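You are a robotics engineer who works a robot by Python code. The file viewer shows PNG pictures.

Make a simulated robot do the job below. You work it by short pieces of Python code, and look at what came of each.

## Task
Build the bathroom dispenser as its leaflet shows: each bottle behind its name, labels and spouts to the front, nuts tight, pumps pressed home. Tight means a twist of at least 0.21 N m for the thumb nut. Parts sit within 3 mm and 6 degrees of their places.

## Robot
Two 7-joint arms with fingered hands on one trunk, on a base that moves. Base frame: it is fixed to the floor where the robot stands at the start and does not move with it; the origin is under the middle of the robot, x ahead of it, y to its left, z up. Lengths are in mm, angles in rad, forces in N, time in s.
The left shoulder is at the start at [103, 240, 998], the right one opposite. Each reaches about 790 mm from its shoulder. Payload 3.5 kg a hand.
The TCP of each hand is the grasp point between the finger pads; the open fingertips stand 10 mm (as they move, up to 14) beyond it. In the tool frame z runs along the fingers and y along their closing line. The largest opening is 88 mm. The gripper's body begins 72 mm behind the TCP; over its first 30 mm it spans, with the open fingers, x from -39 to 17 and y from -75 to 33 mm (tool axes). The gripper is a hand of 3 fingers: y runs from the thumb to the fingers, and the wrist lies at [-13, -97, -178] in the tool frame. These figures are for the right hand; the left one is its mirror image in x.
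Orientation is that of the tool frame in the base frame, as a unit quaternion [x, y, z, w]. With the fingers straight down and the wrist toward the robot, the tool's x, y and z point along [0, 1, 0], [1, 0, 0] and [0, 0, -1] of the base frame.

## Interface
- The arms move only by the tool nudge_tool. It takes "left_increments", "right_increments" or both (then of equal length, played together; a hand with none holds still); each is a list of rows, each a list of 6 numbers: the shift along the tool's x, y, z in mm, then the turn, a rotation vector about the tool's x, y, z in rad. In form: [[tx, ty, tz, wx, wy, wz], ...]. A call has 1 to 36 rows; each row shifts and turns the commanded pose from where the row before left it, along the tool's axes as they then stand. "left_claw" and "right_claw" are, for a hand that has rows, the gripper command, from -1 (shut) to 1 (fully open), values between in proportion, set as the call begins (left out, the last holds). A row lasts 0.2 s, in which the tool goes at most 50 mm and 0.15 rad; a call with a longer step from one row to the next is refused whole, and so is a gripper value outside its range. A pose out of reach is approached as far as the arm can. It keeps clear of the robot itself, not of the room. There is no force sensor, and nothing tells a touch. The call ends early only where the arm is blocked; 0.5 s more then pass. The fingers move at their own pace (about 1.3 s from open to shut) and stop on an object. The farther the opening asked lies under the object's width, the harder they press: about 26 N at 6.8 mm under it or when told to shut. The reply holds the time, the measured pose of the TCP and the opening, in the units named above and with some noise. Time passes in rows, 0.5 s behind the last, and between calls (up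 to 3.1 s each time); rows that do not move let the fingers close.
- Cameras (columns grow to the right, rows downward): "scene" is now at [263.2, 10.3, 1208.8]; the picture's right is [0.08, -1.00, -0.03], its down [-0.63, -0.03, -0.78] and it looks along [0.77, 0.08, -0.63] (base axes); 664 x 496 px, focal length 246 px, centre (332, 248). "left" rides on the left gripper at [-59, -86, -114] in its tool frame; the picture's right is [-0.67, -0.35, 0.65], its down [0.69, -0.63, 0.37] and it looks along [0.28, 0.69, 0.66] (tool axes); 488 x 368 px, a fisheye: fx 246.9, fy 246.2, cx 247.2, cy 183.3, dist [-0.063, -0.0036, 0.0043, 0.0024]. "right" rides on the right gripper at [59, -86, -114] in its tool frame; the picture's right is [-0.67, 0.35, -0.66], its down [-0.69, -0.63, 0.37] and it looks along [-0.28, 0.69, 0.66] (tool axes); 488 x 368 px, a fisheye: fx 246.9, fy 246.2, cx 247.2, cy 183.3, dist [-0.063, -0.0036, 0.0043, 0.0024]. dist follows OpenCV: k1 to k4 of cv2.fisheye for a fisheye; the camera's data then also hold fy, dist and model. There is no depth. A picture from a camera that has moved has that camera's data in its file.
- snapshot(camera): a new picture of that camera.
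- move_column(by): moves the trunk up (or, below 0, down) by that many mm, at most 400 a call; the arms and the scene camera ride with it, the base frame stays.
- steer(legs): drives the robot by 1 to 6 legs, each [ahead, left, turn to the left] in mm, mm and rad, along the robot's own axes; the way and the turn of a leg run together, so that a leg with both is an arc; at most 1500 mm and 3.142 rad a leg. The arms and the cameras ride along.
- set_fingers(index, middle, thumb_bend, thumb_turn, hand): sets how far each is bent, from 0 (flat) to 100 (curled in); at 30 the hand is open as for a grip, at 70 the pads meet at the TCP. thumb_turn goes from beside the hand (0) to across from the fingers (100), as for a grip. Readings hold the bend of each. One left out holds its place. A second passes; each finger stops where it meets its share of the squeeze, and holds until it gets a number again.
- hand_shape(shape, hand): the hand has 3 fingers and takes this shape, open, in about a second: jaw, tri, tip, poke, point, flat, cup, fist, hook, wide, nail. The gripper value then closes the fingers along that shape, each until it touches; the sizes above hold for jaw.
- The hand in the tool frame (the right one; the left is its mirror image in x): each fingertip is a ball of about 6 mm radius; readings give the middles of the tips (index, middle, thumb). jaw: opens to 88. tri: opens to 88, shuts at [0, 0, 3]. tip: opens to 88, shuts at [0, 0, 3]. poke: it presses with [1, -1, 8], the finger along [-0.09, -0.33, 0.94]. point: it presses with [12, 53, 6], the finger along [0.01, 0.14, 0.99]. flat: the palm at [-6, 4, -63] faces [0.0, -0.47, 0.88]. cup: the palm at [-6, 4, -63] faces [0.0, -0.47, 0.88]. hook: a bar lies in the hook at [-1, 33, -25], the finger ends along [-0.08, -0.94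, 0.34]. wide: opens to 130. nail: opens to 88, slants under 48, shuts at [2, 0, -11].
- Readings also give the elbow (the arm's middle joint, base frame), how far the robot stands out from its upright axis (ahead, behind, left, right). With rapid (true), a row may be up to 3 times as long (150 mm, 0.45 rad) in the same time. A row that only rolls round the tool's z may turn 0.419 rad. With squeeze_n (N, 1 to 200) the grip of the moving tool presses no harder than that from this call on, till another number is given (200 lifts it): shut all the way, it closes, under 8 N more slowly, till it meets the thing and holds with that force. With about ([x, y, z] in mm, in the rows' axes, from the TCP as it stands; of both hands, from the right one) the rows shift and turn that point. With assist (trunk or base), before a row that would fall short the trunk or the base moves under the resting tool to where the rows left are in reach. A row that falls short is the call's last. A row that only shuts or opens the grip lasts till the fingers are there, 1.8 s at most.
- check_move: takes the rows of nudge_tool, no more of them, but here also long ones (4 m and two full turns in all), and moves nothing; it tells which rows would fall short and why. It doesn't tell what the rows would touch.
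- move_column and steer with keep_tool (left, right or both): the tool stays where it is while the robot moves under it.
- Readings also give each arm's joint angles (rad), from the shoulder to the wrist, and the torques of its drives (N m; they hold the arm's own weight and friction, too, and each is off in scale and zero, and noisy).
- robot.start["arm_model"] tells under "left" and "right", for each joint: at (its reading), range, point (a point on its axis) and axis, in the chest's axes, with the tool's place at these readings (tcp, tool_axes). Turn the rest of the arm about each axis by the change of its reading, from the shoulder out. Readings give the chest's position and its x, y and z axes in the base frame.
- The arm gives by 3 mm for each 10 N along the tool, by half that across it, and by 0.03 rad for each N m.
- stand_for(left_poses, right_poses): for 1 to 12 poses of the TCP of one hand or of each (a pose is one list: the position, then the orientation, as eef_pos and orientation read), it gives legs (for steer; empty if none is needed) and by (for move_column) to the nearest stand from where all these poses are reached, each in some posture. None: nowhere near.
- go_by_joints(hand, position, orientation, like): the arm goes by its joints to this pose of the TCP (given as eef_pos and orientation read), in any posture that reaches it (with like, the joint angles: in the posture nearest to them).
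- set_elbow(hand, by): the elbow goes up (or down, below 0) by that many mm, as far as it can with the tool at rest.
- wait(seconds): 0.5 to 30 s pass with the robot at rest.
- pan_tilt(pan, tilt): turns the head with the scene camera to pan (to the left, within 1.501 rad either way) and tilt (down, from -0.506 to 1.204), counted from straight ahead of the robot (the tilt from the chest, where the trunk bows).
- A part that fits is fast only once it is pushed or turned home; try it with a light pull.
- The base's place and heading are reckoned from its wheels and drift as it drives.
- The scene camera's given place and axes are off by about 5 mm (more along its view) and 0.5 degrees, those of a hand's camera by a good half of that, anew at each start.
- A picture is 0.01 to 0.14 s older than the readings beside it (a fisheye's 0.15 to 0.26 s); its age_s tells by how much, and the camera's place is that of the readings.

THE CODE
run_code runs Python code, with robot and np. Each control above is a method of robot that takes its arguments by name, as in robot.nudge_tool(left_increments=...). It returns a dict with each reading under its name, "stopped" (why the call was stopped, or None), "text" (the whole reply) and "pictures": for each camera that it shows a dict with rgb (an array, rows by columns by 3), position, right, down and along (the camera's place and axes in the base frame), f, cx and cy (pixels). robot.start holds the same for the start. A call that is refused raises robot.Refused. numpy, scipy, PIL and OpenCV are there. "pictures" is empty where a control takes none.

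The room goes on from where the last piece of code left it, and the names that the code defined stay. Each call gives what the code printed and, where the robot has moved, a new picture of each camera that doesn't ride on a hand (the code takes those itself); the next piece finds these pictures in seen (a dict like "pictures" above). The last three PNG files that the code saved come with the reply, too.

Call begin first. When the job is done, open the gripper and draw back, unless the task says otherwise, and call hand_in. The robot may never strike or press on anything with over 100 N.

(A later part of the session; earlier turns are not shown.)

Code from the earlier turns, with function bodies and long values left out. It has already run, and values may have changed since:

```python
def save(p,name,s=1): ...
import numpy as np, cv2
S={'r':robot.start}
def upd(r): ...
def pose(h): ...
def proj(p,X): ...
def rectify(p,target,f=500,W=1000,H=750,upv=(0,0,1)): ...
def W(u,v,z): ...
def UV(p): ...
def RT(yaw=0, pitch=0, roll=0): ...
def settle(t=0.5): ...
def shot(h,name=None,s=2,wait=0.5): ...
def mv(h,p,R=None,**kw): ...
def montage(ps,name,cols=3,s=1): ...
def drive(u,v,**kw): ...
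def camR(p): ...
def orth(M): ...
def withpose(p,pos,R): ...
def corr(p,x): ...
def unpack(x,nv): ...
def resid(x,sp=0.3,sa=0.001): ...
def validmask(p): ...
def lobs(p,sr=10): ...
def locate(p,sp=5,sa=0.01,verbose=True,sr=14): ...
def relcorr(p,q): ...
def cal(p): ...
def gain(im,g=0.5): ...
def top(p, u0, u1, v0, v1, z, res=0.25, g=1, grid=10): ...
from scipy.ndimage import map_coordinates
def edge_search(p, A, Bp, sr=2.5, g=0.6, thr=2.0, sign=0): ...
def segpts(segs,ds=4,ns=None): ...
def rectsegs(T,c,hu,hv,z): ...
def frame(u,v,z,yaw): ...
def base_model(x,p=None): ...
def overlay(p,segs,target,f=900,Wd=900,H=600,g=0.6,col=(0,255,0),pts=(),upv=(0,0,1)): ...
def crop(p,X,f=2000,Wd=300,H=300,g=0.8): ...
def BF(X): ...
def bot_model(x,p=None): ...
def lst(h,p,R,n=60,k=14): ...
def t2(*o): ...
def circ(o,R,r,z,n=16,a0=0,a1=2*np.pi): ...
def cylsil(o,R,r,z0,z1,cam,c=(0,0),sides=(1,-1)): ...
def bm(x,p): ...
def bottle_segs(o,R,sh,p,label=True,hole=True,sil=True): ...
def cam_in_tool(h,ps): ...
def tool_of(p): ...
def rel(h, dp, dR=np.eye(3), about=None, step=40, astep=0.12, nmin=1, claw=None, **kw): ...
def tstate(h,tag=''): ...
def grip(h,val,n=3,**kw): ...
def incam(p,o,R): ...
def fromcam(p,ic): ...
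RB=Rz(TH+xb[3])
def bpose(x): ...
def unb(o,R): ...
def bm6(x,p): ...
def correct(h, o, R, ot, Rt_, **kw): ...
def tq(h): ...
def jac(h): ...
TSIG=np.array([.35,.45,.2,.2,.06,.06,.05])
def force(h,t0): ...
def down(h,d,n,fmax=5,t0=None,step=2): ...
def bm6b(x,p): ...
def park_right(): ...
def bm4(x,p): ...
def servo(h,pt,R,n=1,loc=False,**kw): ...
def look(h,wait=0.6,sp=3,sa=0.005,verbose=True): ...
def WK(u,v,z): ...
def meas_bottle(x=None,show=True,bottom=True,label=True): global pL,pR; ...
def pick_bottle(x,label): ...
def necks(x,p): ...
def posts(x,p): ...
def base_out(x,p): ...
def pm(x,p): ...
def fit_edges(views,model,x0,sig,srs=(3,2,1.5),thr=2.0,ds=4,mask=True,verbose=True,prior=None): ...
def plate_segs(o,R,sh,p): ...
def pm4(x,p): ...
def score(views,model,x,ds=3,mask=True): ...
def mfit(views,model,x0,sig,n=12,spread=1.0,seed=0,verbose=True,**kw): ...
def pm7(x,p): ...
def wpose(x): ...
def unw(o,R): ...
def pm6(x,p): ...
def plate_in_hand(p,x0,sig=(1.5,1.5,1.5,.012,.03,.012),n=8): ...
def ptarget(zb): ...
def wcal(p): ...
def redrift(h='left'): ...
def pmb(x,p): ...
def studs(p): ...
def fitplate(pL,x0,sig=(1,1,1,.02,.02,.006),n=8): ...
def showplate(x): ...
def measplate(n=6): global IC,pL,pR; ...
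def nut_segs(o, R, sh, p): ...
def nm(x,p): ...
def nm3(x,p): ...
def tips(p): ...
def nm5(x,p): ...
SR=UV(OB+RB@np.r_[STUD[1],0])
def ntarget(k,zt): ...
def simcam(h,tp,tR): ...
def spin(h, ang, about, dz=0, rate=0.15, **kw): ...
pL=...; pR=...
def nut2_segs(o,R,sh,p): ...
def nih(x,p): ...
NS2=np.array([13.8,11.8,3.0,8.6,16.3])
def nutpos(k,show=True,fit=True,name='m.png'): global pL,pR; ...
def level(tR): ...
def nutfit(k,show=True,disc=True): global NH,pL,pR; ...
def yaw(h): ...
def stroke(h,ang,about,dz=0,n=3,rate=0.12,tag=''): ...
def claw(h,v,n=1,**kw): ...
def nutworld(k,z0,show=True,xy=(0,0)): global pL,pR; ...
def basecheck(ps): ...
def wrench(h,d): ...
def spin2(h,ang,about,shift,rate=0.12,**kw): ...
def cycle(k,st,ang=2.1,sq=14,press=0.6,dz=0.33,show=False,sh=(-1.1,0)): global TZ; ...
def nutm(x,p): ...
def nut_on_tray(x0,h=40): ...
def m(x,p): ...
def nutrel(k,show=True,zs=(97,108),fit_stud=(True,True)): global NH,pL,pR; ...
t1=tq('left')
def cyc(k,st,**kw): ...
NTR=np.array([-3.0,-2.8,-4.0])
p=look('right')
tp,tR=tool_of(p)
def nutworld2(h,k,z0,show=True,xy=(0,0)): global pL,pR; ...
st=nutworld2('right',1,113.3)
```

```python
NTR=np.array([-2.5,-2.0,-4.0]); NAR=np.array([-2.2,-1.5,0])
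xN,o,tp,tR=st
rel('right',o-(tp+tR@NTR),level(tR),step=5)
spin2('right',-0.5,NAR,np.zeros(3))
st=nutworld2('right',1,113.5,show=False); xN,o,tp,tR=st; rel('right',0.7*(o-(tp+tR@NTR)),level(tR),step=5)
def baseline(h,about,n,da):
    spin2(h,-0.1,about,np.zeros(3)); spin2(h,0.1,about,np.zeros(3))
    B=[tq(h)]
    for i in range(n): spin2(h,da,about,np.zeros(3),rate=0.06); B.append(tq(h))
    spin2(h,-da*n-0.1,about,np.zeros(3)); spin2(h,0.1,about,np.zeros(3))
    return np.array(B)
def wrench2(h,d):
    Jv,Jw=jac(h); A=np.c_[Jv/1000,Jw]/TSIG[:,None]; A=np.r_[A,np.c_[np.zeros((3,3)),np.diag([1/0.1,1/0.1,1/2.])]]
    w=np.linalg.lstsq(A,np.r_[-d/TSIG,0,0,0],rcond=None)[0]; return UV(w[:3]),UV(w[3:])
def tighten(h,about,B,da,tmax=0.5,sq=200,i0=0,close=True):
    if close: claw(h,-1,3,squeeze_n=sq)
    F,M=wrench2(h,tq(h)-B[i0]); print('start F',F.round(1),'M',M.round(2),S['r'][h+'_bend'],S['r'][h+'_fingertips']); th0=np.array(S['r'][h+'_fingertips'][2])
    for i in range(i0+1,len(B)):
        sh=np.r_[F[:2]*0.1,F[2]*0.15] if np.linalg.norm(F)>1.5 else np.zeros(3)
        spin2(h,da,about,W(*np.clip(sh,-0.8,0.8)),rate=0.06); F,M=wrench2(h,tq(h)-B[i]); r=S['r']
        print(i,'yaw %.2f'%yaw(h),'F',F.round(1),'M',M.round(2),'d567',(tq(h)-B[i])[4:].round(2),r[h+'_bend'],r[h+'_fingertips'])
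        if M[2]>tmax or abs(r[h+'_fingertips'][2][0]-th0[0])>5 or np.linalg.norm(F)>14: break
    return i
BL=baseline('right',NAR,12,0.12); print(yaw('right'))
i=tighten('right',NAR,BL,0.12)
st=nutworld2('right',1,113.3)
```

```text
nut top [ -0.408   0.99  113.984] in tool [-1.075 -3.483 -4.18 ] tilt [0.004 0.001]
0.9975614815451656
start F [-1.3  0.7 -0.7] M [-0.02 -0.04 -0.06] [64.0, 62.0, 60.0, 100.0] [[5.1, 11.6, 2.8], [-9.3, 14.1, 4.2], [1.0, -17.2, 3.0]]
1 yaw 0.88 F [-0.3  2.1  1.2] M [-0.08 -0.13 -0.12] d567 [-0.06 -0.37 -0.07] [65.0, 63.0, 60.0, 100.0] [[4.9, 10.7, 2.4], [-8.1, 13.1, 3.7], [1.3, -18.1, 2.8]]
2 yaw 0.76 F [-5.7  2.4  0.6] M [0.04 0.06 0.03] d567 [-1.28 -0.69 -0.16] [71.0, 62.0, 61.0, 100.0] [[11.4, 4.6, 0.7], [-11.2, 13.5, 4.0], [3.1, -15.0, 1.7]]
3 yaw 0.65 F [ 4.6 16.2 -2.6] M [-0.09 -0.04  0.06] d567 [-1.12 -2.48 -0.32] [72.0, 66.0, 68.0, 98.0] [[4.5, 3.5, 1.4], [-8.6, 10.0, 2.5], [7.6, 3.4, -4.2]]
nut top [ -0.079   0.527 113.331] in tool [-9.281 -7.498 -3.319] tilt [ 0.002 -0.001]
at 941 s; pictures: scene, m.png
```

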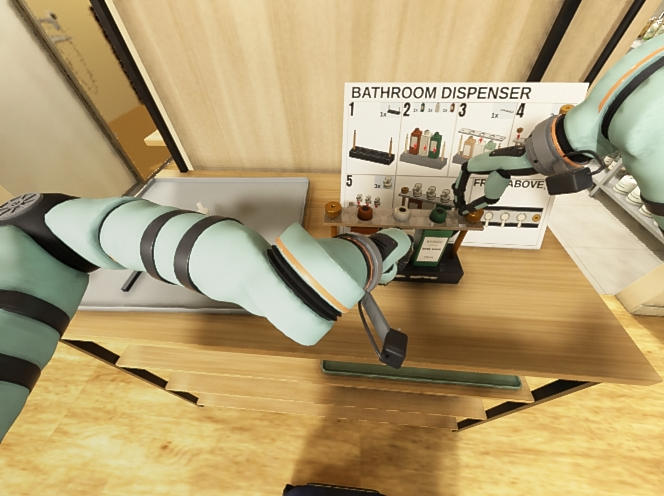

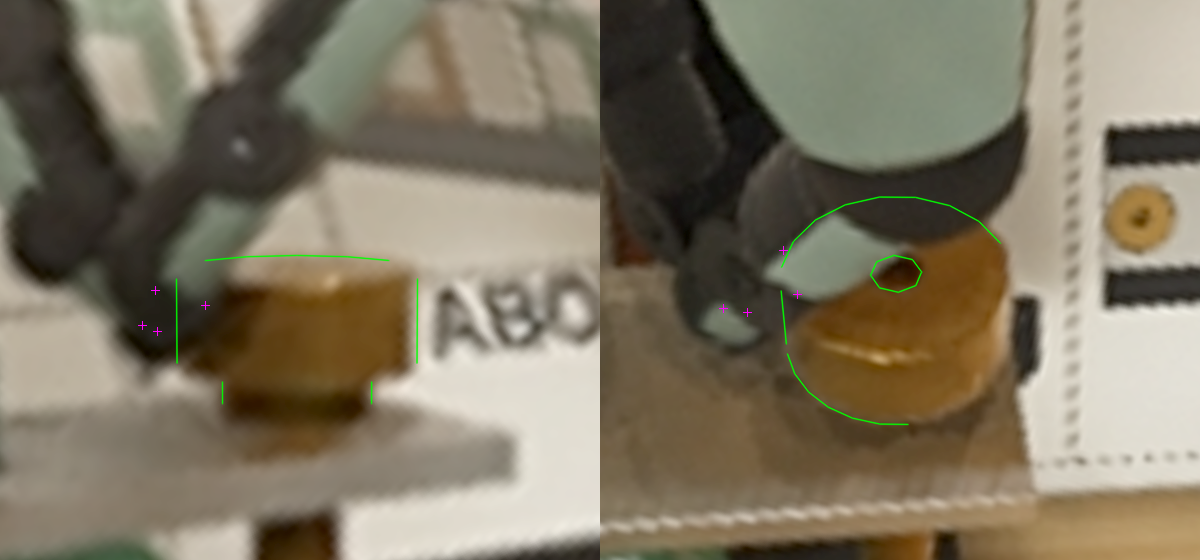

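```python
claw('right',0.1,3,squeeze_n=12)
print(wrench2('right',tq('right')-BL[3]))
st=nutworld2('right',1,113.3)
pL['low']=True; basecheck([pR,pL])
```

```text
(array([-0.046, -0.109,  0.301]), array([-0.003,  0.002,  0.033]))
nut top [ -0.08    0.873 113.857] in tool [-4.199 -2.045 -3.581] tilt [ 0.003 -0.003]
fit [ 632.61  -183.87   836.774    0.015] n 219 med px 0.14
at 943 s; pictures: scene, m.png
```

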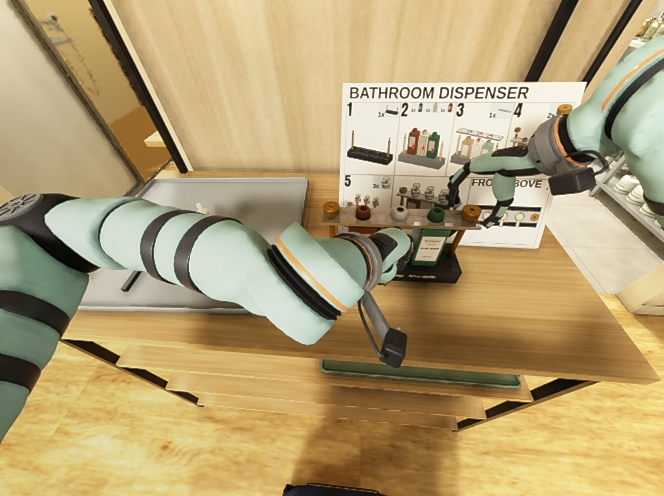

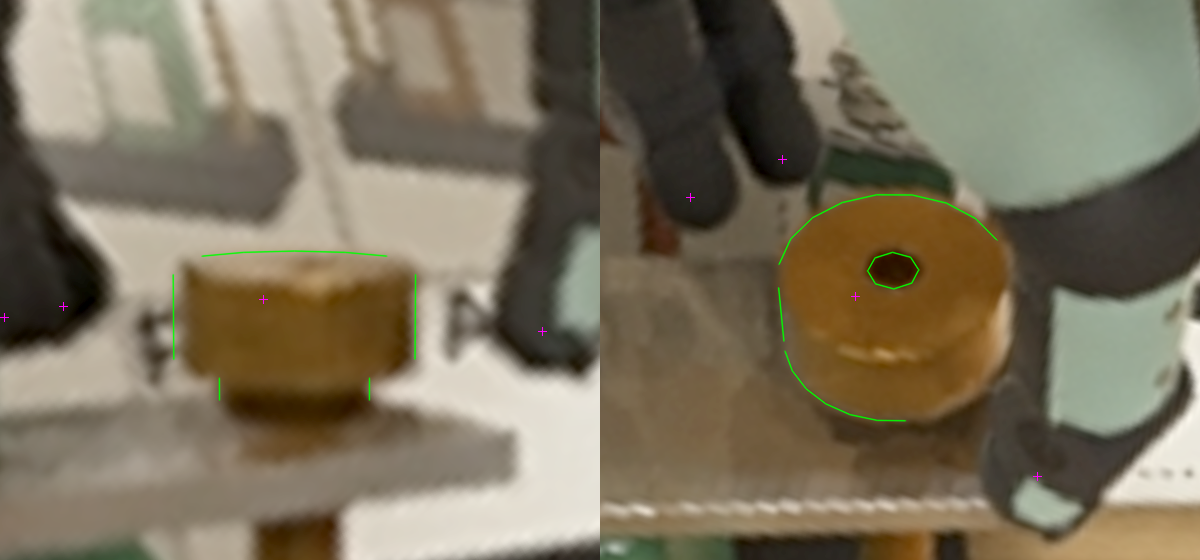

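```python
NTR=np.array([-1.5,-2.0,-4.0])
def recentre(h,k,NTx,y0=1.0,about=NAR,z0=113.3):
    spin2(h,yaw(h)-y0-0.1,about,np.zeros(3)); spin2(h,0.1,about,np.zeros(3))
    for it in range(3):
        xN,o,tp,tR=nutworld2(h,k,z0,show=False); e=o-(tp+tR@NTx)
        if np.linalg.norm(e)<0.8: break
        rel(h,0.7*e,step=5)
recentre('right',1,NTR)
i=tighten('right',NAR,BL,0.12,tmax=0.15,sq=12)
```

```text
nut top [ -0.252   0.858 113.775] in tool [-3.764 -3.01  -3.378] tilt [-0.002 -0.003]
nut top [ -0.269   0.772 113.786] in tool [-2.956 -2.338 -3.656] tilt [-0.001 -0.003]
nut top [ -0.325   0.841 113.834] in tool [-1.57  -2.49  -4.403] tilt [-0.002 -0.003]
start F [-0.5  2.7 -1.2] M [-0.06  0.04  0.02] [63.0, 62.0, 58.0, 100.0] [[5.4, 14.0, 2.8], [-9.2, 14.9, 3.6], [0.6, -18.8, 2.3]]
1 yaw 0.88 F [-1.1  2.8 -0.6] M [-0.05  0.01  0.05] d567 [-0.52 -0.39 -0.04] [63.0, 62.0, 58.0, 100.0] [[5.4, 14.0, 2.8], [-9.2, 14.9, 3.6], [0.6, -18.8, 2.3]]
2 yaw 0.77 F [-2.   2.2 -1.2] M [0.03 0.07 0.02] d567 [-0.67 -0.38 -0.11] [63.0, 63.0, 58.0, 100.0] [[5.4, 14.0, 2.8], [-9.1, 14.1, 2.8], [1.1, -18.5, 1.9]]
3 yaw 0.64 F [ 0.3  2.3 -1.3] M [0.08 0.05 0.16] d567 [-0.42 -0.41  0.02] [63.0, 63.0, 58.0, 100.0] [[5.4, 14.0, 2.8], [-9.1, 14.1, 2.8], [1.9, -17.8, 2.0]]
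at 952 s; pictures: scene
```

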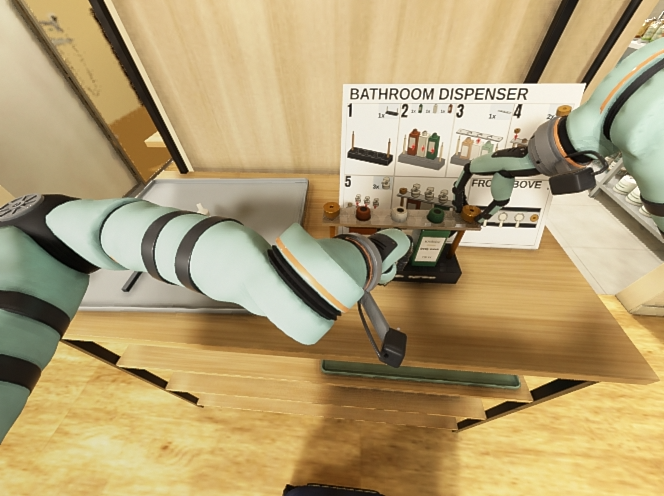

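```python
i=tighten('right',NAR,BL,0.12,tmax=0.3,sq=12,i0=i,close=False)
st=nutworld2('right',1,113.3)
```

```text
start F [ 0.3  2.3 -1.3] M [0.08 0.05 0.16] [63.0, 63.0, 58.0, 100.0] [[5.4, 14.0, 2.8], [-9.1, 14.1, 2.8], [1.9, -17.8, 2.0]]
4 yaw 0.52 F [-0.4  2.2  1.8] M [ 0.   -0.03  0.02] d567 [-0.24 -0.51 -0.06] [63.0, 63.0, 58.0, 100.0] [[4.5, 13.1, 3.0], [-9.1, 14.1, 2.8], [1.9, -17.8, 2.0]]
5 yaw 0.41 F [ 0.   1.2 -0.2] M [0.02 0.03 0.04] d567 [-0.2  -0.26 -0.02] [64.0, 63.0, 58.0, 100.0] [[4.5, 13.1, 3.0], [-9.1, 14.1, 2.8], [0.2, -17.9, 2.1]]
6 yaw 0.28 F [ 0.5  0.7 -0.3] M [0.08 0.04 0.09] d567 [-0.14 -0.22  0.  ] [64.0, 63.0, 58.0, 100.0] [[4.5, 13.1, 3.0], [-9.1, 14.1, 2.8], [0.2, -18.8, 2.2]]
7 yaw 0.16 F [ 3.   0.3 -0.5] M [0.14 0.07 0.2 ] d567 [ 0.18 -0.14  0.05] [64.0, 63.0, 58.0, 100.0] [[4.5, 13.1, 3.0], [-9.1, 14.1, 2.8], [0.4, -18.0, 2.4]]
8 yaw 0.04 F [ 2.1  1.9 -0.3] M [-0.04 -0.06 -0.02] d567 [ 0.21 -0.21 -0.07] [64.0, 63.0, 58.0, 100.0] [[4.5, 13.1, 3.0], [-9.1, 14.1, 2.8], [0.4, -18.0, 2.4]]
9 yaw -0.08 F [-1.   1.7 -0.6] M [-0.01 -0.01 -0.03] d567 [-0.32 -0.35 -0.05] [64.0, 63.0, 58.0, 100.0] [[4.5, 13.1, 3.0], [-9.1, 14.1, 2.8], [-0.4, -19.8, 1.9]]
10 yaw -0.20 F [-0.3  1.2  0. ] M [ 0.03 -0.05  0.14] d567 [-0.13 -0.25  0.06] [64.0, 63.0, 59.0, 100.0] [[4.5, 13.1, 3.0], [-9.1, 14.1, 2.8], [-0.4, -19.8, 1.9]]
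11 yaw -0.32 F [ 2.   1.5 -0.6] M [0.08 0.03 0.21] d567 [ 0.03 -0.26  0.06] [64.0, 62.0, 60.0, 100.0] [[5.3, 11.5, 3.5], [-9.1, 14.1, 2.8], [-0.7, -19.0, 1.8]]
12 yaw -0.44 F [-0.3 -0.5  0.9] M [0.01 0.04 0.01] d567 [0.02 0.11 0.03] [64.0, 62.0, 60.0, 100.0] [[5.3, 11.5, 3.5], [-9.1, 14.1, 2.8], [0.8, -19.0, 2.3]]
nut top [  0.033   0.832 114.241] in tool [-3.687 -2.411 -4.191] tilt [-0.002  0.001]
at 960 s; pictures: scene, m.png
```

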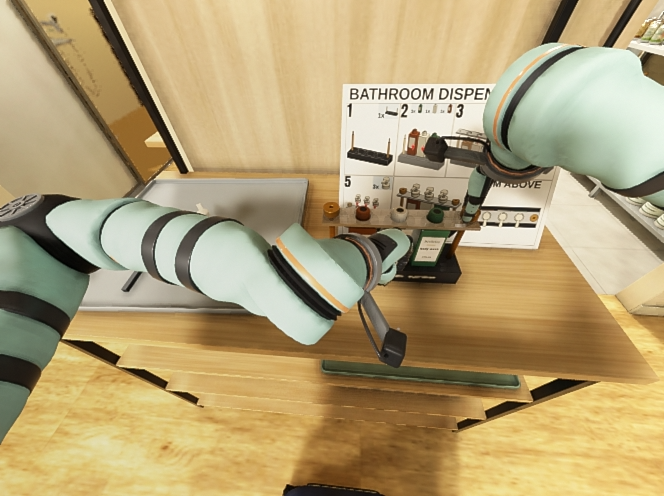

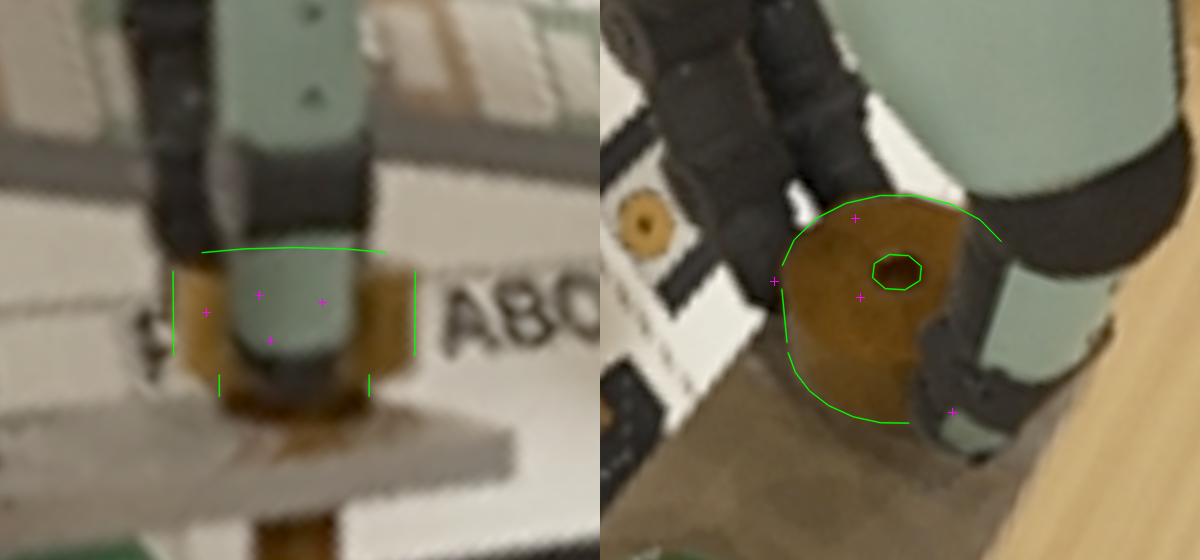

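```python
def tqa(h,n=4):
    a=[tq(h)]
    for i in range(n-1): settle(0.5); a.append(tq(h))
    return np.mean(a,0)
def baseline(h,about,n,da,na=4):
    spin2(h,-0.1,about,np.zeros(3)); spin2(h,0.1,about,np.zeros(3))
    B=[tqa(h,na)]
    for i in range(n): spin2(h,da,about,np.zeros(3),rate=0.06); B.append(tqa(h,na))
    return np.array(B)
def tighten(h,about,B,da,tmax=0.5,sq=200,i0=0,close=True,na=3,i1=None):
    if close: claw(h,-1,3,squeeze_n=sq)
    F,M=wrench2(h,tqa(h,na)-B[i0]); print('start F',F.round(1),'M',M.round(2),S['r'][h+'_bend'],S['r'][h+'_fingertips']); th0=np.array(S['r'][h+'_fingertips'][2])
    for i in range(i0+1,i1 or len(B)):
        sh=np.r_[F[:2]*0.1,F[2]*0.15] if np.linalg.norm(F)>1.5 else np.zeros(3)
        spin2(h,da,about,W(*np.clip(sh,-0.8,0.8)),rate=0.06); d=tqa(h,na)-B[i]; F,M=wrench2(h,d); r=S['r']
        print(i,'yaw %.2f'%yaw(h),'F',F.round(1),'M',M.round(2),'d567',d[4:].round(2),r[h+'_bend'],r[h+'_fingertips'])
        if M[2]>tmax or abs(r[h+'_fingertips'][2][0]-th0[0])>4 or np.linalg.norm(F)>9: break
    return i
claw('right',0.0,2)
recentre('right',1,NTR)
BL=baseline('right',NAR,12,0.12)
recentre('right',1,NTR)
i=tighten('right',NAR,BL,0.12,tmax=0.25,sq=12)
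```

```text
nut top [ -0.39    0.976 113.708] in tool [-2.219 -3.658 -4.11 ] tilt [0.003 0.001]
nut top [ -0.43    0.881 113.636] in tool [-1.674 -3.346 -3.801] tilt [0.003 0.002]
nut top [ -0.372   1.017 113.839] in tool [-1.885 -2.05  -4.648] tilt [0.002 0.002]
nut top [ -0.355   0.85  113.827] in tool [-1.69  -1.656 -4.609] tilt [ 0.005 -0.002]
start F [ 1.1  2.  -0.6] M [-0.03 -0.01 -0.03] [61.0, 62.0, 58.0, 100.0] [[5.0, 15.6, 4.2], [-8.9, 15.1, 3.4], [0.5, -17.5, 2.4]]
1 yaw 0.88 F [ 0.7  0.2 -0.9] M [-0.02  0.03  0.05] d567 [0.04 0.09 0.05] [62.0, 63.0, 60.0, 100.0] [[5.7, 13.6, 4.0], [-9.0, 14.6, 3.4], [0.2, -18.4, 1.6]]
2 yaw 0.77 F [ 1.9  0.5 -0.2] M [ 0.01 -0.    0.05] d567 [ 0.21 -0.03  0.05] [62.0, 63.0, 59.0, 100.0] [[5.0, 13.7, 4.1], [-10.1, 13.7, 3.0], [1.3, -17.5, 1.8]]
3 yaw 0.65 F [ 0.2 -0.6 -0.3] M [-0.    0.    0.08] d567 [0.05 0.13 0.08] [62.0, 63.0, 58.0, 100.0] [[5.0, 13.7, 4.1], [-10.1, 13.7, 3.0], [0.3, -18.1, 2.3]]
4 yaw 0.53 F [ 1.  -0.5  0.5] M [0.02 0.03 0.07] d567 [0.15 0.08 0.06] [62.0, 62.0, 60.0, 100.0] [[5.0, 13.7, 4.1], [-10.1, 13.7, 3.0], [0.3, -18.1, 2.3]]
5 yaw 0.40 F [-0.1  1.6  1.3] M [ 0.   -0.03  0.04] d567 [-0.11 -0.35 -0.02] [62.0, 62.0, 60.0, 100.0] [[5.0, 13.7, 4.1], [-10.1, 13.7, 3.0], [-0.9, -17.5, 1.7]]
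6 yaw 0.29 F [ 0.1 -0.6 -0.4] M [0.01 0.02 0.1 ] d567 [-0.03  0.09  0.09] [62.0, 63.0, 60.0, 100.0] [[5.0, 13.7, 4.1], [-10.1, 13.7, 3.0], [-0.9, -17.5, 1.7]]
7 yaw 0.16 F [-0.7 -1.1 -0.4] M [-0.03 -0.02  0.09] d567 [-0.05  0.2   0.13] [62.0, 63.0, 60.0, 100.0] [[5.0, 13.7, 4.1], [-10.1, 13.7, 3.0], [-0.9, -17.5, 1.7]]
8 yaw 0.04 F [-0.3 -0.9 -0.9] M [ 0.01 -0.03  0.12] d567 [-0.06  0.12  0.13] [62.0, 62.0, 60.0, 100.0] [[5.0, 13.7, 4.1], [-10.1, 13.7, 3.0], [-0.9, -17.5, 1.7]]
9 yaw -0.07 F [-0.5 -1.3 -0.5] M [0.02 0.02 0.18] d567 [-0.11  0.18  0.18] [62.0, 62.0, 60.0, 100.0] [[5.0, 13.7, 4.1], [-10.1, 13.7, 3.0], [-0.9, -17.5, 1.7]]
10 yaw -0.20 F [-3.8 -1.4 -1. ] M [ 0.02 -0.02  0.15] d567 [-0.6   0.01  0.21] [63.0, 63.0, 60.0, 100.0] [[5.0, 13.7, 4.1], [-10.1, 13.7, 3.0], [0.1, -19.3, 2.6]]
11 yaw -0.32 F [ 1.8  4.8 -0.9] M [ 0.04 -0.03  0.1 ] d567 [-0.17 -0.82 -0.09] [64.0, 62.0, 59.0, 99.0] [[4.8, 12.9, 3.2], [-8.9, 14.0, 3.5], [4.0, -16.3, 2.0]]
12 yaw -0.44 F [ 2.3  5.9 -1.1] M [ 0.03 -0.03  0.04] d567 [-0.13 -0.94 -0.16] [64.0, 61.0, 60.0, 100.0] [[6.6, 12.3, 3.0], [-9.3, 14.8, 3.9], [1.0, -17.8, 1.7]]
at 1026 s; pictures: scene
```

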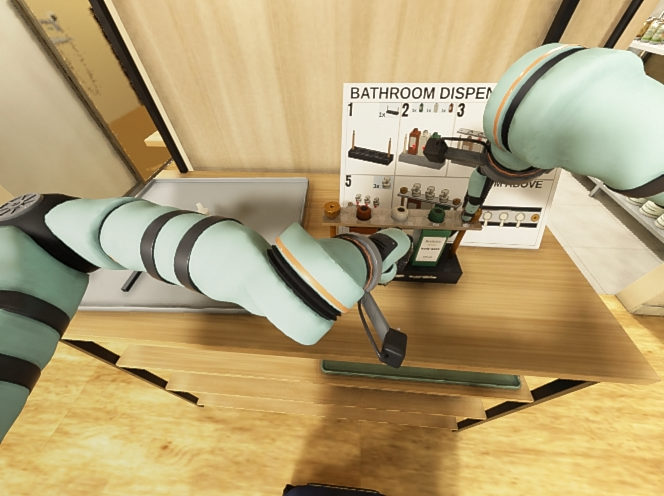

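```python
claw('right',0.0,2)
recentre('right',1,NTR)
i=tighten('right',NAR,BL,0.12,tmax=0.36,sq=200,na=4)
```

```text
nut top [ -0.356   1.011 113.674] in tool [-1.679 -1.942 -4.535] tilt [-0.003  0.002]
start F [-6.4 10.8 -0.8] M [-0.01 -0.06  0.01] [71.0, 66.0, 72.0, 97.0] [[5.4, 3.8, 3.8], [-8.9, 8.5, 3.5], [8.6, 2.4, -2.2]]
1 yaw 0.88 F [ 4.8 18.8  2.7] M [-0.   -0.02  0.03] d567 [-1.38 -3.28 -0.41] [71.0, 66.0, 76.0, 97.0] [[6.0, 3.0, 2.7], [-3.3, 8.1, 3.9], [10.1, 3.0, -0.5]]
at 1038 s; pictures: scene
```

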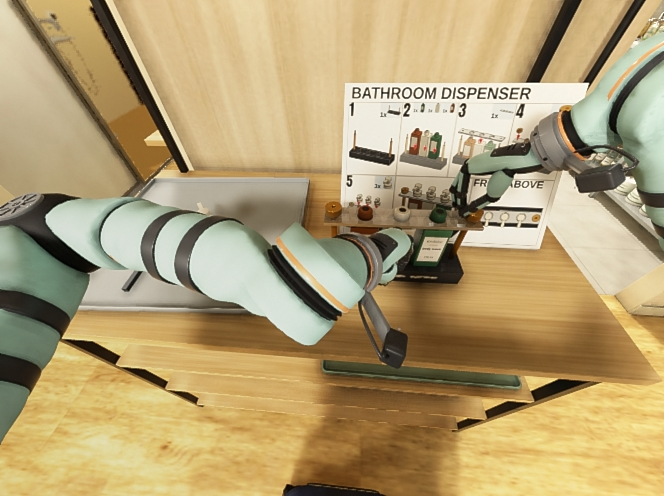

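```python
claw('right',0.1,3,squeeze_n=12)
st=nutworld2('right',1,113.3)
rel('right',[0,0,45],step=10)
for shp in ['tri','tip','jaw']:
    r=upd(robot.hand_shape(shape=shp,hand='right')); print(shp,r['right_fingertips'],r['right_bend'])
    for v in (-0.1,-0.36,-0.8):
        r=claw('right',v,3); print('   ',v,r['right_finger_gap'],r['right_fingertips'],r['right_bend'])
        if v==-0.36: save(rectify(wcal(shot('left')),pose('right')[0]+[0,0,20],f=1100,W=500,H=450),shp+'.png')
claw('right',0.0,3)
```

```text
nut top [ -0.403   1.114 113.76 ] in tool [-3.026 -2.782 -4.623] tilt [-0.001  0.001]
tri [[7.9, 48.7, 1.2], [-7.4, 49.2, 2.7], [-0.1, -49.3, 0.9]] [30.0, 31.0, 36.0, 98.0]
    -0.1 39.2 [[6.8, 24.9, 3.2], [-7.5, 24.5, 2.8], [0.1, -25.1, 1.9]] [52.0, 52.0, 52.0, 100.0]
    -0.36 28.3 [[7.0, 18.5, 2.7], [-8.3, 19.9, 2.6], [-0.3, -21.0, 3.1]] [58.0, 57.0, 57.0, 100.0]
    -0.8 9.2 [[8.0, 10.8, 2.6], [-7.4, 8.9, 3.2], [0.3, -10.1, 2.3]] [65.0, 67.0, 66.0, 100.0]
tip [[1.2, 48.6, 2.8], [-8.1, -4.1, -36.7], [0.3, -49.2, 0.8]] [33.0, 91.0, 36.0, 99.0]
    -0.1 40.7 [[-0.1, 25.6, 2.8], [-8.0, -3.6, -37.8], [-0.1, -27.8, 1.5]] [52.0, 93.0, 51.0, 100.0]
    -0.36 25.0 [[1.3, 19.7, 4.0], [-6.9, -3.5, -39.5], [0.7, -21.0, 2.8]] [57.0, 93.0, 59.0, 100.0]
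    -0.8 5.1 [[0.5, 10.3, 3.8], [-7.1, -1.6, -41.6], [-0.2, -10.3, 3.2]] [65.0, 94.0, 68.0, 100.0]
jaw [[3.5, 47.0, 2.5], [-8.6, 41.8, 4.2], [0.0, -49.4, 2.3]] [32.0, 37.0, 34.0, 97.0]
    -0.1 38.5 [[4.7, 24.2, 1.6], [-8.7, 25.8, 2.7], [-0.2, -24.9, 2.2]] [53.0, 52.0, 52.0, 100.0]
    -0.36 28.6 [[4.4, 20.1, 2.4], [-9.6, 20.0, 2.8], [0.0, -20.7, 1.8]] [57.0, 57.0, 57.0, 100.0]
    -0.8 6.8 [[5.6, 9.5, 2.8], [-8.9, 10.1, 2.9], [0.4, -10.2, 2.7]] [67.0, 67.0, 67.0, 100.0]
at 1062 s; pictures: scene, tri.png, tip.png, jaw.png
```

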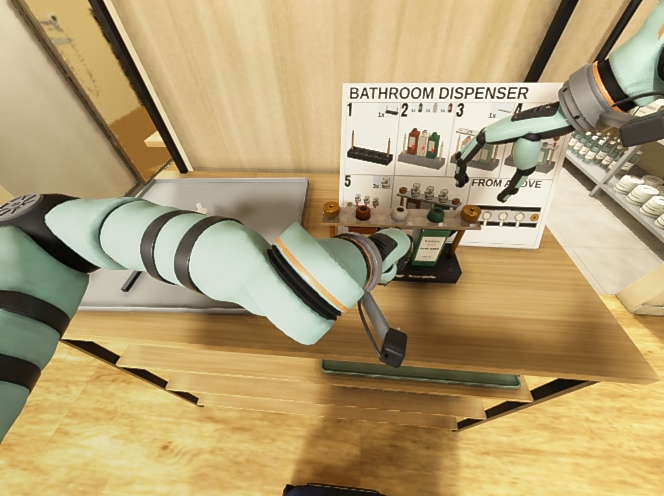

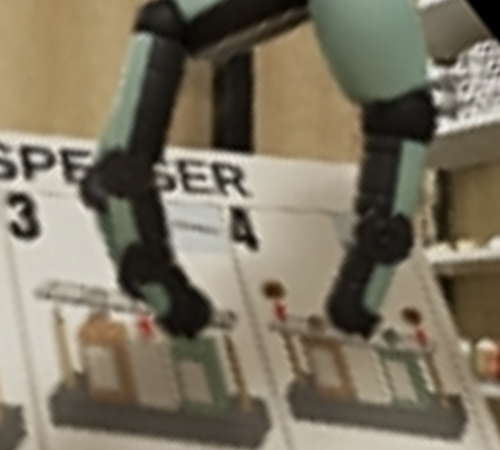

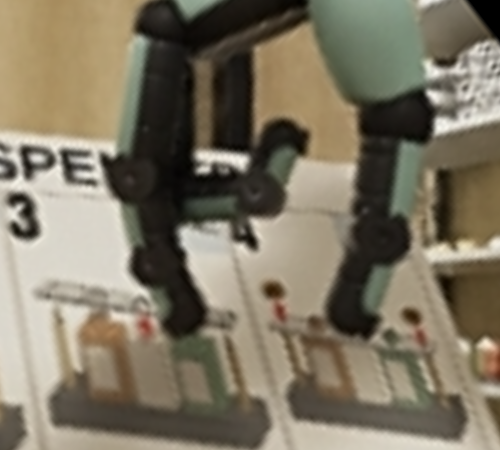

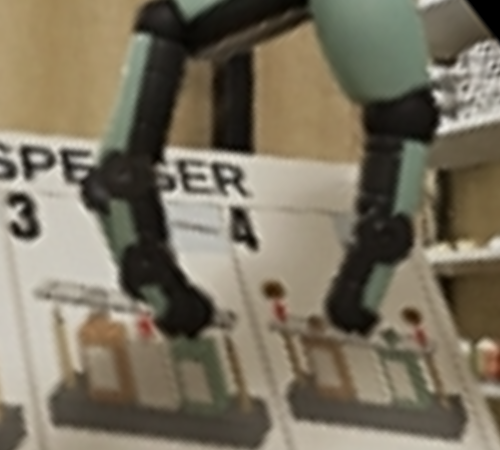

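```python
upd(robot.hand_shape(shape='tri',hand='right')); claw('right',0.0,3)
rel('right',[0,0,-45],step=10)
NTR=np.array([0.0,-1.5,-4.0]); NAR=np.array([0.0,-1.2,0])
recentre('right',1,NTR,about=NAR)
def tighten(h,about,B,da,tmax=0.5,sq=200,i0=0,close=True,na=3,i1=None):
    if close: claw(h,-1,3,squeeze_n=sq)
    F,M=wrench2(h,tqa(h,na)-B[i0]); print('start F',F.round(1),'M',M.round(2),S['r'][h+'_bend'],S['r'][h+'_fingertips']); th0=np.array(S['r'][h+'_fingertips']); i=i0
    if np.linalg.norm(F)>9: return i
    for i in range(i0+1,i1 or len(B)):
        sh=np.r_[F[:2]*0.1,F[2]*0.15] if np.linalg.norm(F)>1.5 else np.zeros(3)
        spin2(h,da,about,W(*np.clip(sh,-0.8,0.8)),rate=0.06); d=tqa(h,na)-B[i]; F,M=wrench2(h,d); r=S['r']
        print(i,'yaw %.2f'%yaw(h),'F',F.round(1),'M',M.round(2),'d567',d[4:].round(2),r[h+'_bend'],r[h+'_fingertips'])
        if M[2]>tmax or np.abs(np.array(r[h+'_fingertips'])-th0)[:,0].max()>4.5 or np.linalg.norm(F)>9: break
    return i
i=tighten('right',NAR,BL,0.12,tmax=0.34,sq=19,na=4,i1=9)
```

```text
nut top [ -0.423   0.903 113.738] in tool [-2.843 -3.127 -5.109] tilt [0.002 0.   ]
nut top [ -0.476   0.872 113.73 ] in tool [-0.276 -1.894 -4.856] tilt [0.002 0.   ]
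nut top [ -0.363   0.72  113.735] in tool [-0.474 -2.201 -3.599] tilt [0.001 0.   ]
start F [-0.2  1.9 -0.5] M [-0.01 -0.03 -0.09] [62.0, 63.0, 59.0, 100.0] [[7.3, 13.2, 4.5], [-7.2, 15.1, 3.2], [1.6, -17.4, 2.1]]
1 yaw 0.88 F [-1.5  2.2 -0.8] M [0.   0.01 0.04] d567 [-0.53 -0.34 -0.05] [63.0, 62.0, 60.0, 100.0] [[7.3, 13.2, 4.5], [-7.2, 15.1, 3.2], [-0.9, -17.2, 1.8]]
2 yaw 0.76 F [-0.4  4.4  0.7] M [0.02 0.   0.1 ] d567 [-0.64 -0.85 -0.06] [63.0, 62.0, 60.0, 100.0] [[7.8, 11.9, 4.0], [-7.2, 15.1, 3.2], [0.4, -16.9, 1.6]]
3 yaw 0.64 F [-0.1  3.9 -0.4] M [ 0.01 -0.    0.11] d567 [-0.55 -0.69 -0.03] [64.0, 62.0, 60.0, 100.0] [[7.8, 11.9, 4.0], [-7.2, 15.1, 3.2], [0.4, -16.9, 1.6]]
4 yaw 0.52 F [-0.5  4.5 -0.9] M [0.   0.01 0.13] d567 [-0.72 -0.8  -0.03] [64.0, 62.0, 60.0, 100.0] [[7.8, 11.9, 4.0], [-7.2, 15.1, 3.2], [0.4, -16.9, 1.6]]
5 yaw 0.40 F [-0.1  4.4  0.4] M [ 0.   -0.    0.14] d567 [-0.56 -0.84 -0.03] [64.0, 62.0, 60.0, 100.0] [[8.4, 10.9, 4.5], [-8.7, 15.0, 2.4], [0.4, -16.8, 2.0]]
6 yaw 0.28 F [-0.   3.9 -1.4] M [0.02 0.02 0.15] d567 [-0.61 -0.72  0.  ] [65.0, 62.0, 60.0, 100.0] [[8.4, 10.9, 4.5], [-7.3, 15.5, 3.0], [0.4, -16.8, 2.0]]
7 yaw 0.16 F [-0.3  4.5 -0.7] M [-0.02 -0.03  0.13] d567 [-0.57 -0.82 -0.01] [65.0, 62.0, 60.0, 100.0] [[8.4, 11.8, 2.9], [-7.3, 15.5, 3.0], [-1.3, -17.2, 1.7]]
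8 yaw 0.05 F [ 3.3  4.8 -0.3] M [ 0.01 -0.03  0.2 ] d567 [-0.01 -0.78 -0.02] [65.0, 62.0, 60.0, 100.0] [[8.4, 11.8, 2.9], [-7.0, 16.1, 3.6], [1.2, -17.1, 2.0]]
at 1092 s; pictures: scene
```

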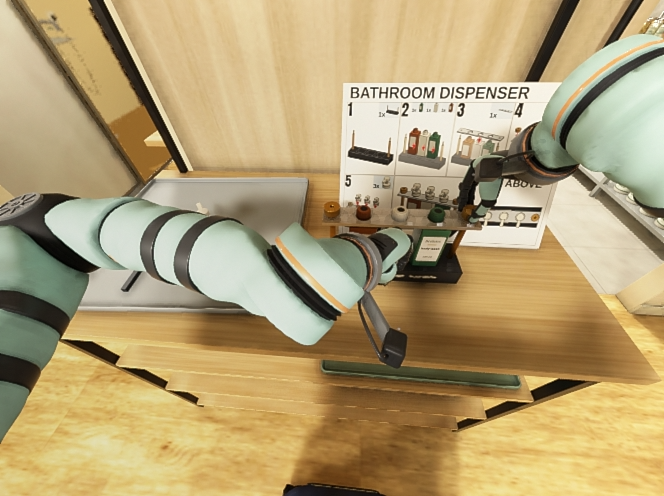

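```python
def nuttop(h,k,z=113.5,res=0.1,g=0.6):
    p=look(h,verbose=False,wait=0.5); c=UV(ntarget(k,z)); im=top(p,c[0]-22,c[0]+22,c[1]-22,c[1]+22,c[2],res,g,grid=0); return im,p
ims=[];ims2=[]
for j in range(3):
    im,p=nuttop('right',1); ims.append(im); ims2.append(gain(rectify(look('left',verbose=False,wait=0),ntarget(1,107),f=2600,W=440,H=440)['rgb'],0.7))
    if j<2:
        spin2('right',0.12,NAR,np.zeros(3),rate=0.06); d=tqa('right',4)-BL[9+j]; print(*wrench2('right',d),S['r']['right_fingertips'])
montage(ims+ims2,'m.png',3)
```

```text
[ 3.138  4.691 -0.77 ] [ 0.009 -0.001  0.224] [[8.4, 11.8, 2.9], [-7.0, 16.1, 3.6], [1.2, -17.1, 2.0]]
[ 3.062  6.099 -0.826] [-0.006  0.006  0.18 ] [[8.4, 11.8, 2.9], [-6.0, 15.9, 2.7], [1.2, -17.1, 2.0]]
at 1097 s; pictures: scene, m.png
```

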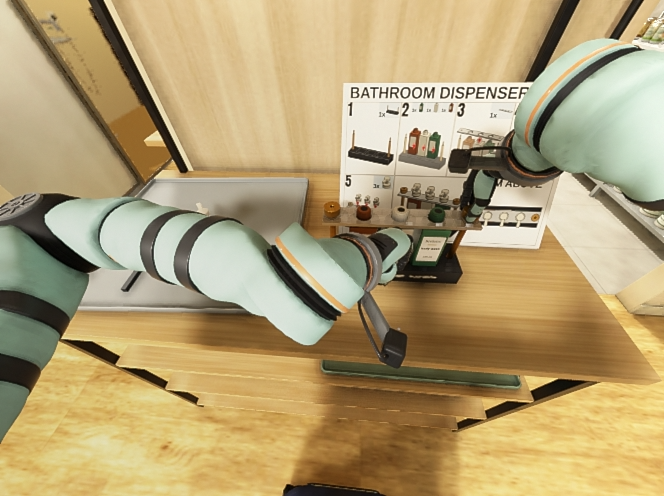

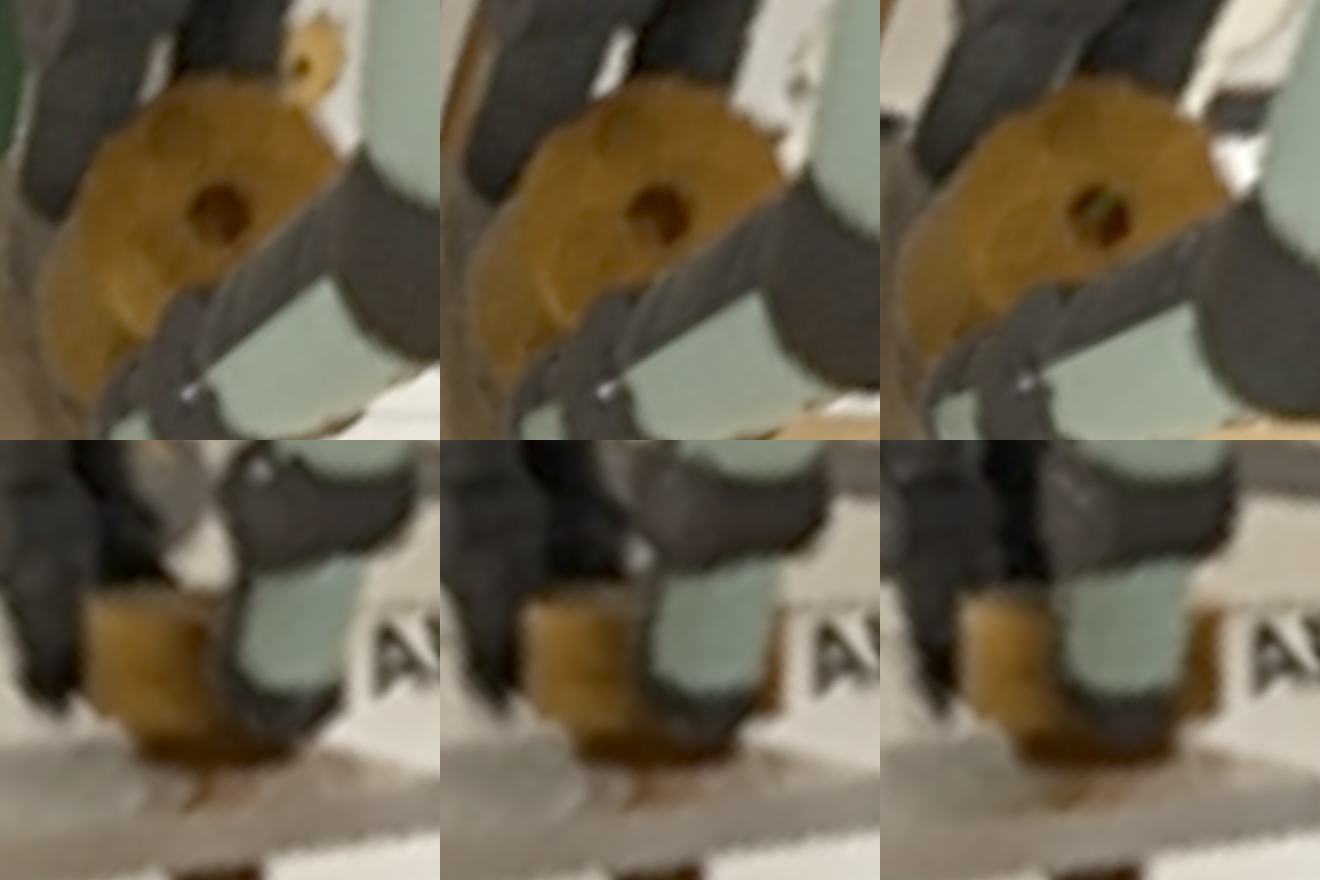

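```python
def polyphase(p,k,c0,h,plot=False):
    # radial edge profile of the top face's far arc and the disc's near lower arc; 12th harmonic
    cam=np.array(p['position']); o=ntarget(k,0)+RB@c0; d=RB.T@(cam-o); a=np.arctan2(d[1],d[0]); s=1 if h=='left' else -1
    res=[];A=[];y=[]
    for j,(a0,a1,z) in enumerate([(a+s*(np.pi/2+0.1),a+s*(3*np.pi/2-0.3),-0.3),(a-s*0.5,a+s*(np.pi/2-0.15),-11.5)]):
        t=np.linspace(a0,a1,int(abs(a1-a0)/0.04)); P=lambda t,r: o+np.stack([r*np.cos(t),r*np.sin(t),0*t+z],-1)@RB.T
        rs=np.arange(11.5,16.3,0.05); im=p['rgb'].astype(float); f=(im[...,0]-im[...,2])/(im.sum(2)+30)
        f=cv2.GaussianBlur(f,(0,0),0.4)
        V=np.array([map_coordinates(f,proj(p,P(t,r)).T[::-1],order=3) for r in rs])
        G=np.clip(-(V[8:]-V[:-8]),0,None)**2; rr=(G*rs[4:-4,None]).sum(0)/(G.sum(0)+1e-12); res.append((t,rr))
        for ti,ri in zip(t,rr):
            row=np.zeros(8); row[0]=np.cos(12*ti); row[1]=np.sin(12*ti); row[2+3*j:5+3*j]=[1,np.cos(ti),np.sin(ti)]; A.append(row); y.append(ri)
    A=np.array(A);y=np.array(y); w=np.ones(len(y))
    for _ in range(5):
        c=np.linalg.lstsq(A*w[:,None],y*w,rcond=None)[0]; e=y-A@c; w=1/np.sqrt(1+(e/0.15)**2)
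    ph=np.degrees(np.arctan2(c[1],c[0]))/12%30
    print('corner angle %.1f deg, amp %.2f, resid %.2f'%(ph,np.hypot(c[0],c[1]),np.median(np.abs(e))))
    return ph
claw('right',0.15,3)
for j in range(3):
    spin2('right',-0.35,NAR,np.zeros(3))
    st=nutworld2('right',1,113.5,show=False); polyphase(pR,1,st[0],'right')
    c=UV(st[1]); ims[j]=top(pR,c[0]-22,c[0]+22,c[1]-22,c[1]+22,c[2],0.1,0.6,grid=0)
montage(ims,'m.png',3)
```

```text
nut top [  0.818   0.161 113.336] in tool [-2.539  0.036 -3.142] tilt [-0.001  0.002]
corner angle 7.4 deg, amp 0.24, resid 0.14
nut top [  0.047   0.826 113.456] in tool [-2.906 -1.21  -3.703] tilt [-0.001  0.003]
corner angle 7.3 deg, amp 0.11, resid 0.08
nut top [ -0.152   0.876 113.537] in tool [-3.07  -3.325 -4.245] tilt [0.002 0.002]
corner angle 7.5 deg, amp 0.13, resid 0.07
at 1104 s; pictures: scene, m.png
```

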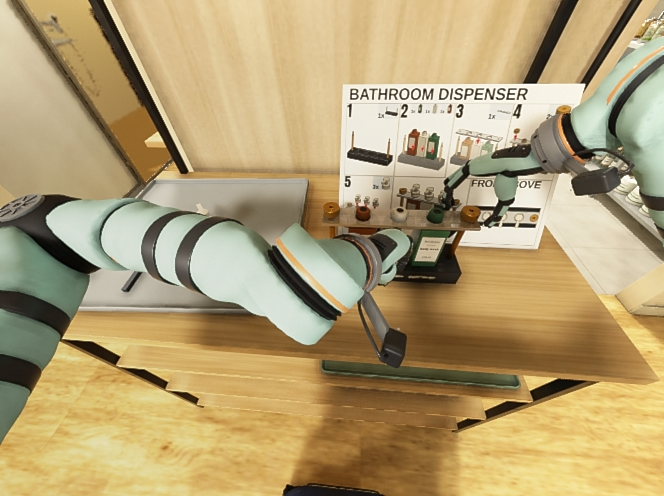

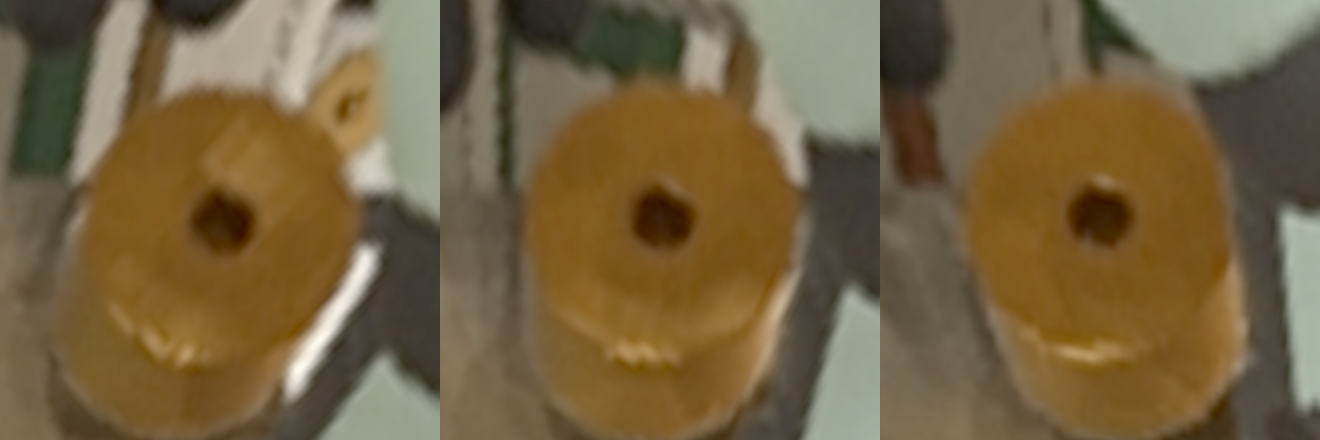

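```python
def trial(h,k,NTx,about,B,sq,n=3,y0=1.0,da=0.12,null=0.0):
    recentre(h,k,NTx,y0=y0,about=about); b0=tqa(h,4)
    claw(h,-1,3,squeeze_n=sq); F,M=wrench2(h,tqa(h,3)-b0); print(' closed F',F.round(1),'M',M.round(2),S['r'][h+'_finger_gap'],S['r'][h+'_fingertips'])
    th0=np.array(S['r'][h+'_fingertips']); Ms=[]
    if np.linalg.norm(F)<9:
        for i in range(1,n+1):
            spin2(h,da,about,W(*np.clip(np.r_[F[:2]*null,0],-0.6,0.6)),rate=0.06); t1=tqa(h,5); F,M=wrench2(h,t1-B[i]); r=S['r']; Ms.append(M[2])
            print(' ',i,'yaw %.2f'%yaw(h),'F',F.round(1),'M',M.round(2),'d567',(t1-B[i])[4:].round(2),r[h+'_fingertips'])
            if np.abs(np.array(r[h+'_fingertips'])-th0)[:,0].max()>4.5 or np.linalg.norm(F)>9 or M[2]>0.42: break
    else: t1=tqa(h,2)
    claw(h,0.15,3); F,M=wrench2(h,t1-tqa(h,5)); print(' release: F',F.round(1),'M',M.round(2))
    st=nutworld2(h,k,113.5,show=False); return polyphase(pR if h=='right' else pL,k,st[0],h)
ph=trial('right',1,NTR,NAR,BL,19)
```

```text
nut top [ -0.187   0.863 113.503] in tool [-2.799 -3.897 -5.201] tilt [0.005 0.001]
nut top [ -0.263   0.936 113.503] in tool [-0.943 -1.783 -3.871] tilt [0.004 0.   ]
nut top [ -0.258   0.969 113.535] in tool [ 0.437 -1.919 -4.72 ] tilt [0.004 0.001]
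 closed F [-1.3 -0.4 -3.5] M [0.01 0.   0.06] 19.1 [[6.6, 14.4, 3.2], [-8.3, 13.6, 2.2], [-1.1, -17.1, 2.0]]
  1 yaw 0.89 F [-3.9  1.7 -4. ] M [-0.01  0.01  0.1 ] d567 [-0.86 -0.06  0.  ] [[7.5, 13.7, 3.7], [-8.5, 15.1, 2.7], [1.3, -16.8, 1.6]]
  2 yaw 0.77 F [-5.6  3.1 -4.9] M [-0.01 -0.02  0.1 ] d567 [-1.34 -0.33 -0.03] [[8.4, 12.9, 2.7], [-9.3, 15.4, 3.5], [-1.4, -17.5, 1.5]]
  3 yaw 0.65 F [-4.6  4.6 -4.2] M [-0.01 -0.03  0.2 ] d567 [-1.43 -0.66  0.03] [[7.8, 13.6, 2.7], [-7.5, 15.6, 3.1], [1.1, -17.2, 2.1]]
 release: F [-4.7  4.5 -4.3] M [-0.01 -0.02  0.2 ]
nut top [ -0.01    0.86  113.567] in tool [ 0.89  -1.178 -2.67 ] tilt [-0. -0.]
corner angle 5.1 deg, amp 0.13, resid 0.11
at 1127 s; pictures: scene
```

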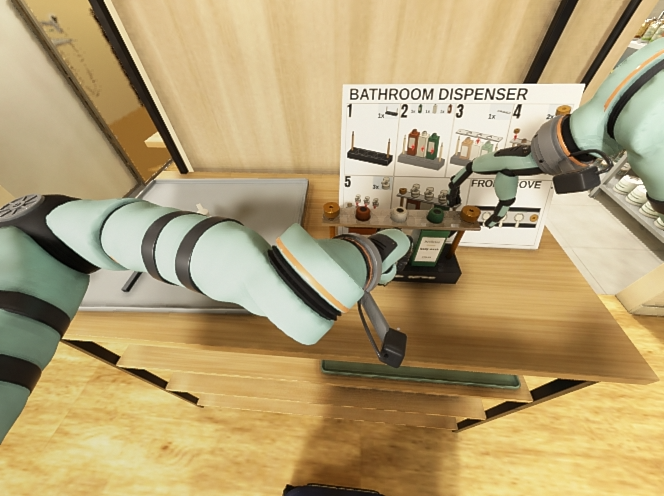

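```python
rel('right',[0,0,30],step=10)
upd(robot.hand_shape(shape='tip',hand='right')); claw('right',0.05,4); print(S['r']['right_fingertips'])
rel('right',[0,0,-30],step=10)
NTT=np.array([0.3,-1.8,-4.5])
ph=trial('right',1,NTT,NAR,BL,24,n=4)
```

```text
[[0.5, 28.8, 3.3], [-8.1, -2.7, -38.7], [-0.5, -29.1, 2.6]]
nut top [ -0.187   0.961 113.619] in tool [ 0.416 -0.742 -3.654] tilt [ 0.004 -0.001]
nut top [ -0.297   0.881 113.566] in tool [-0.014 -1.766 -4.489] tilt [ 0.005 -0.001]
 closed F [-0.5 -0.5 -0.8] M [0.03 0.02 0.07] 19.9 [[0.3, 14.9, 2.9], [-6.9, -2.0, -48.7], [-1.3, -17.3, 2.6]]
  1 yaw 0.88 F [-3.4  1.9 -1.4] M [-0.   -0.01  0.17] d567 [-0.86 -0.3   0.04] [[1.5, 14.6, 2.5], [-6.9, -2.0, -48.7], [6.9, -15.2, 2.6]]
 release: F [-3.6  2.  -1.2] M [-0.01 -0.03  0.14]
nut top [ -0.098   0.842 113.499] in tool [ 0.473 -1.805 -4.28 ] tilt [0.003 0.   ]
corner angle 6.9 deg, amp 0.12, resid 0.08
at 1147 s; pictures: scene
```

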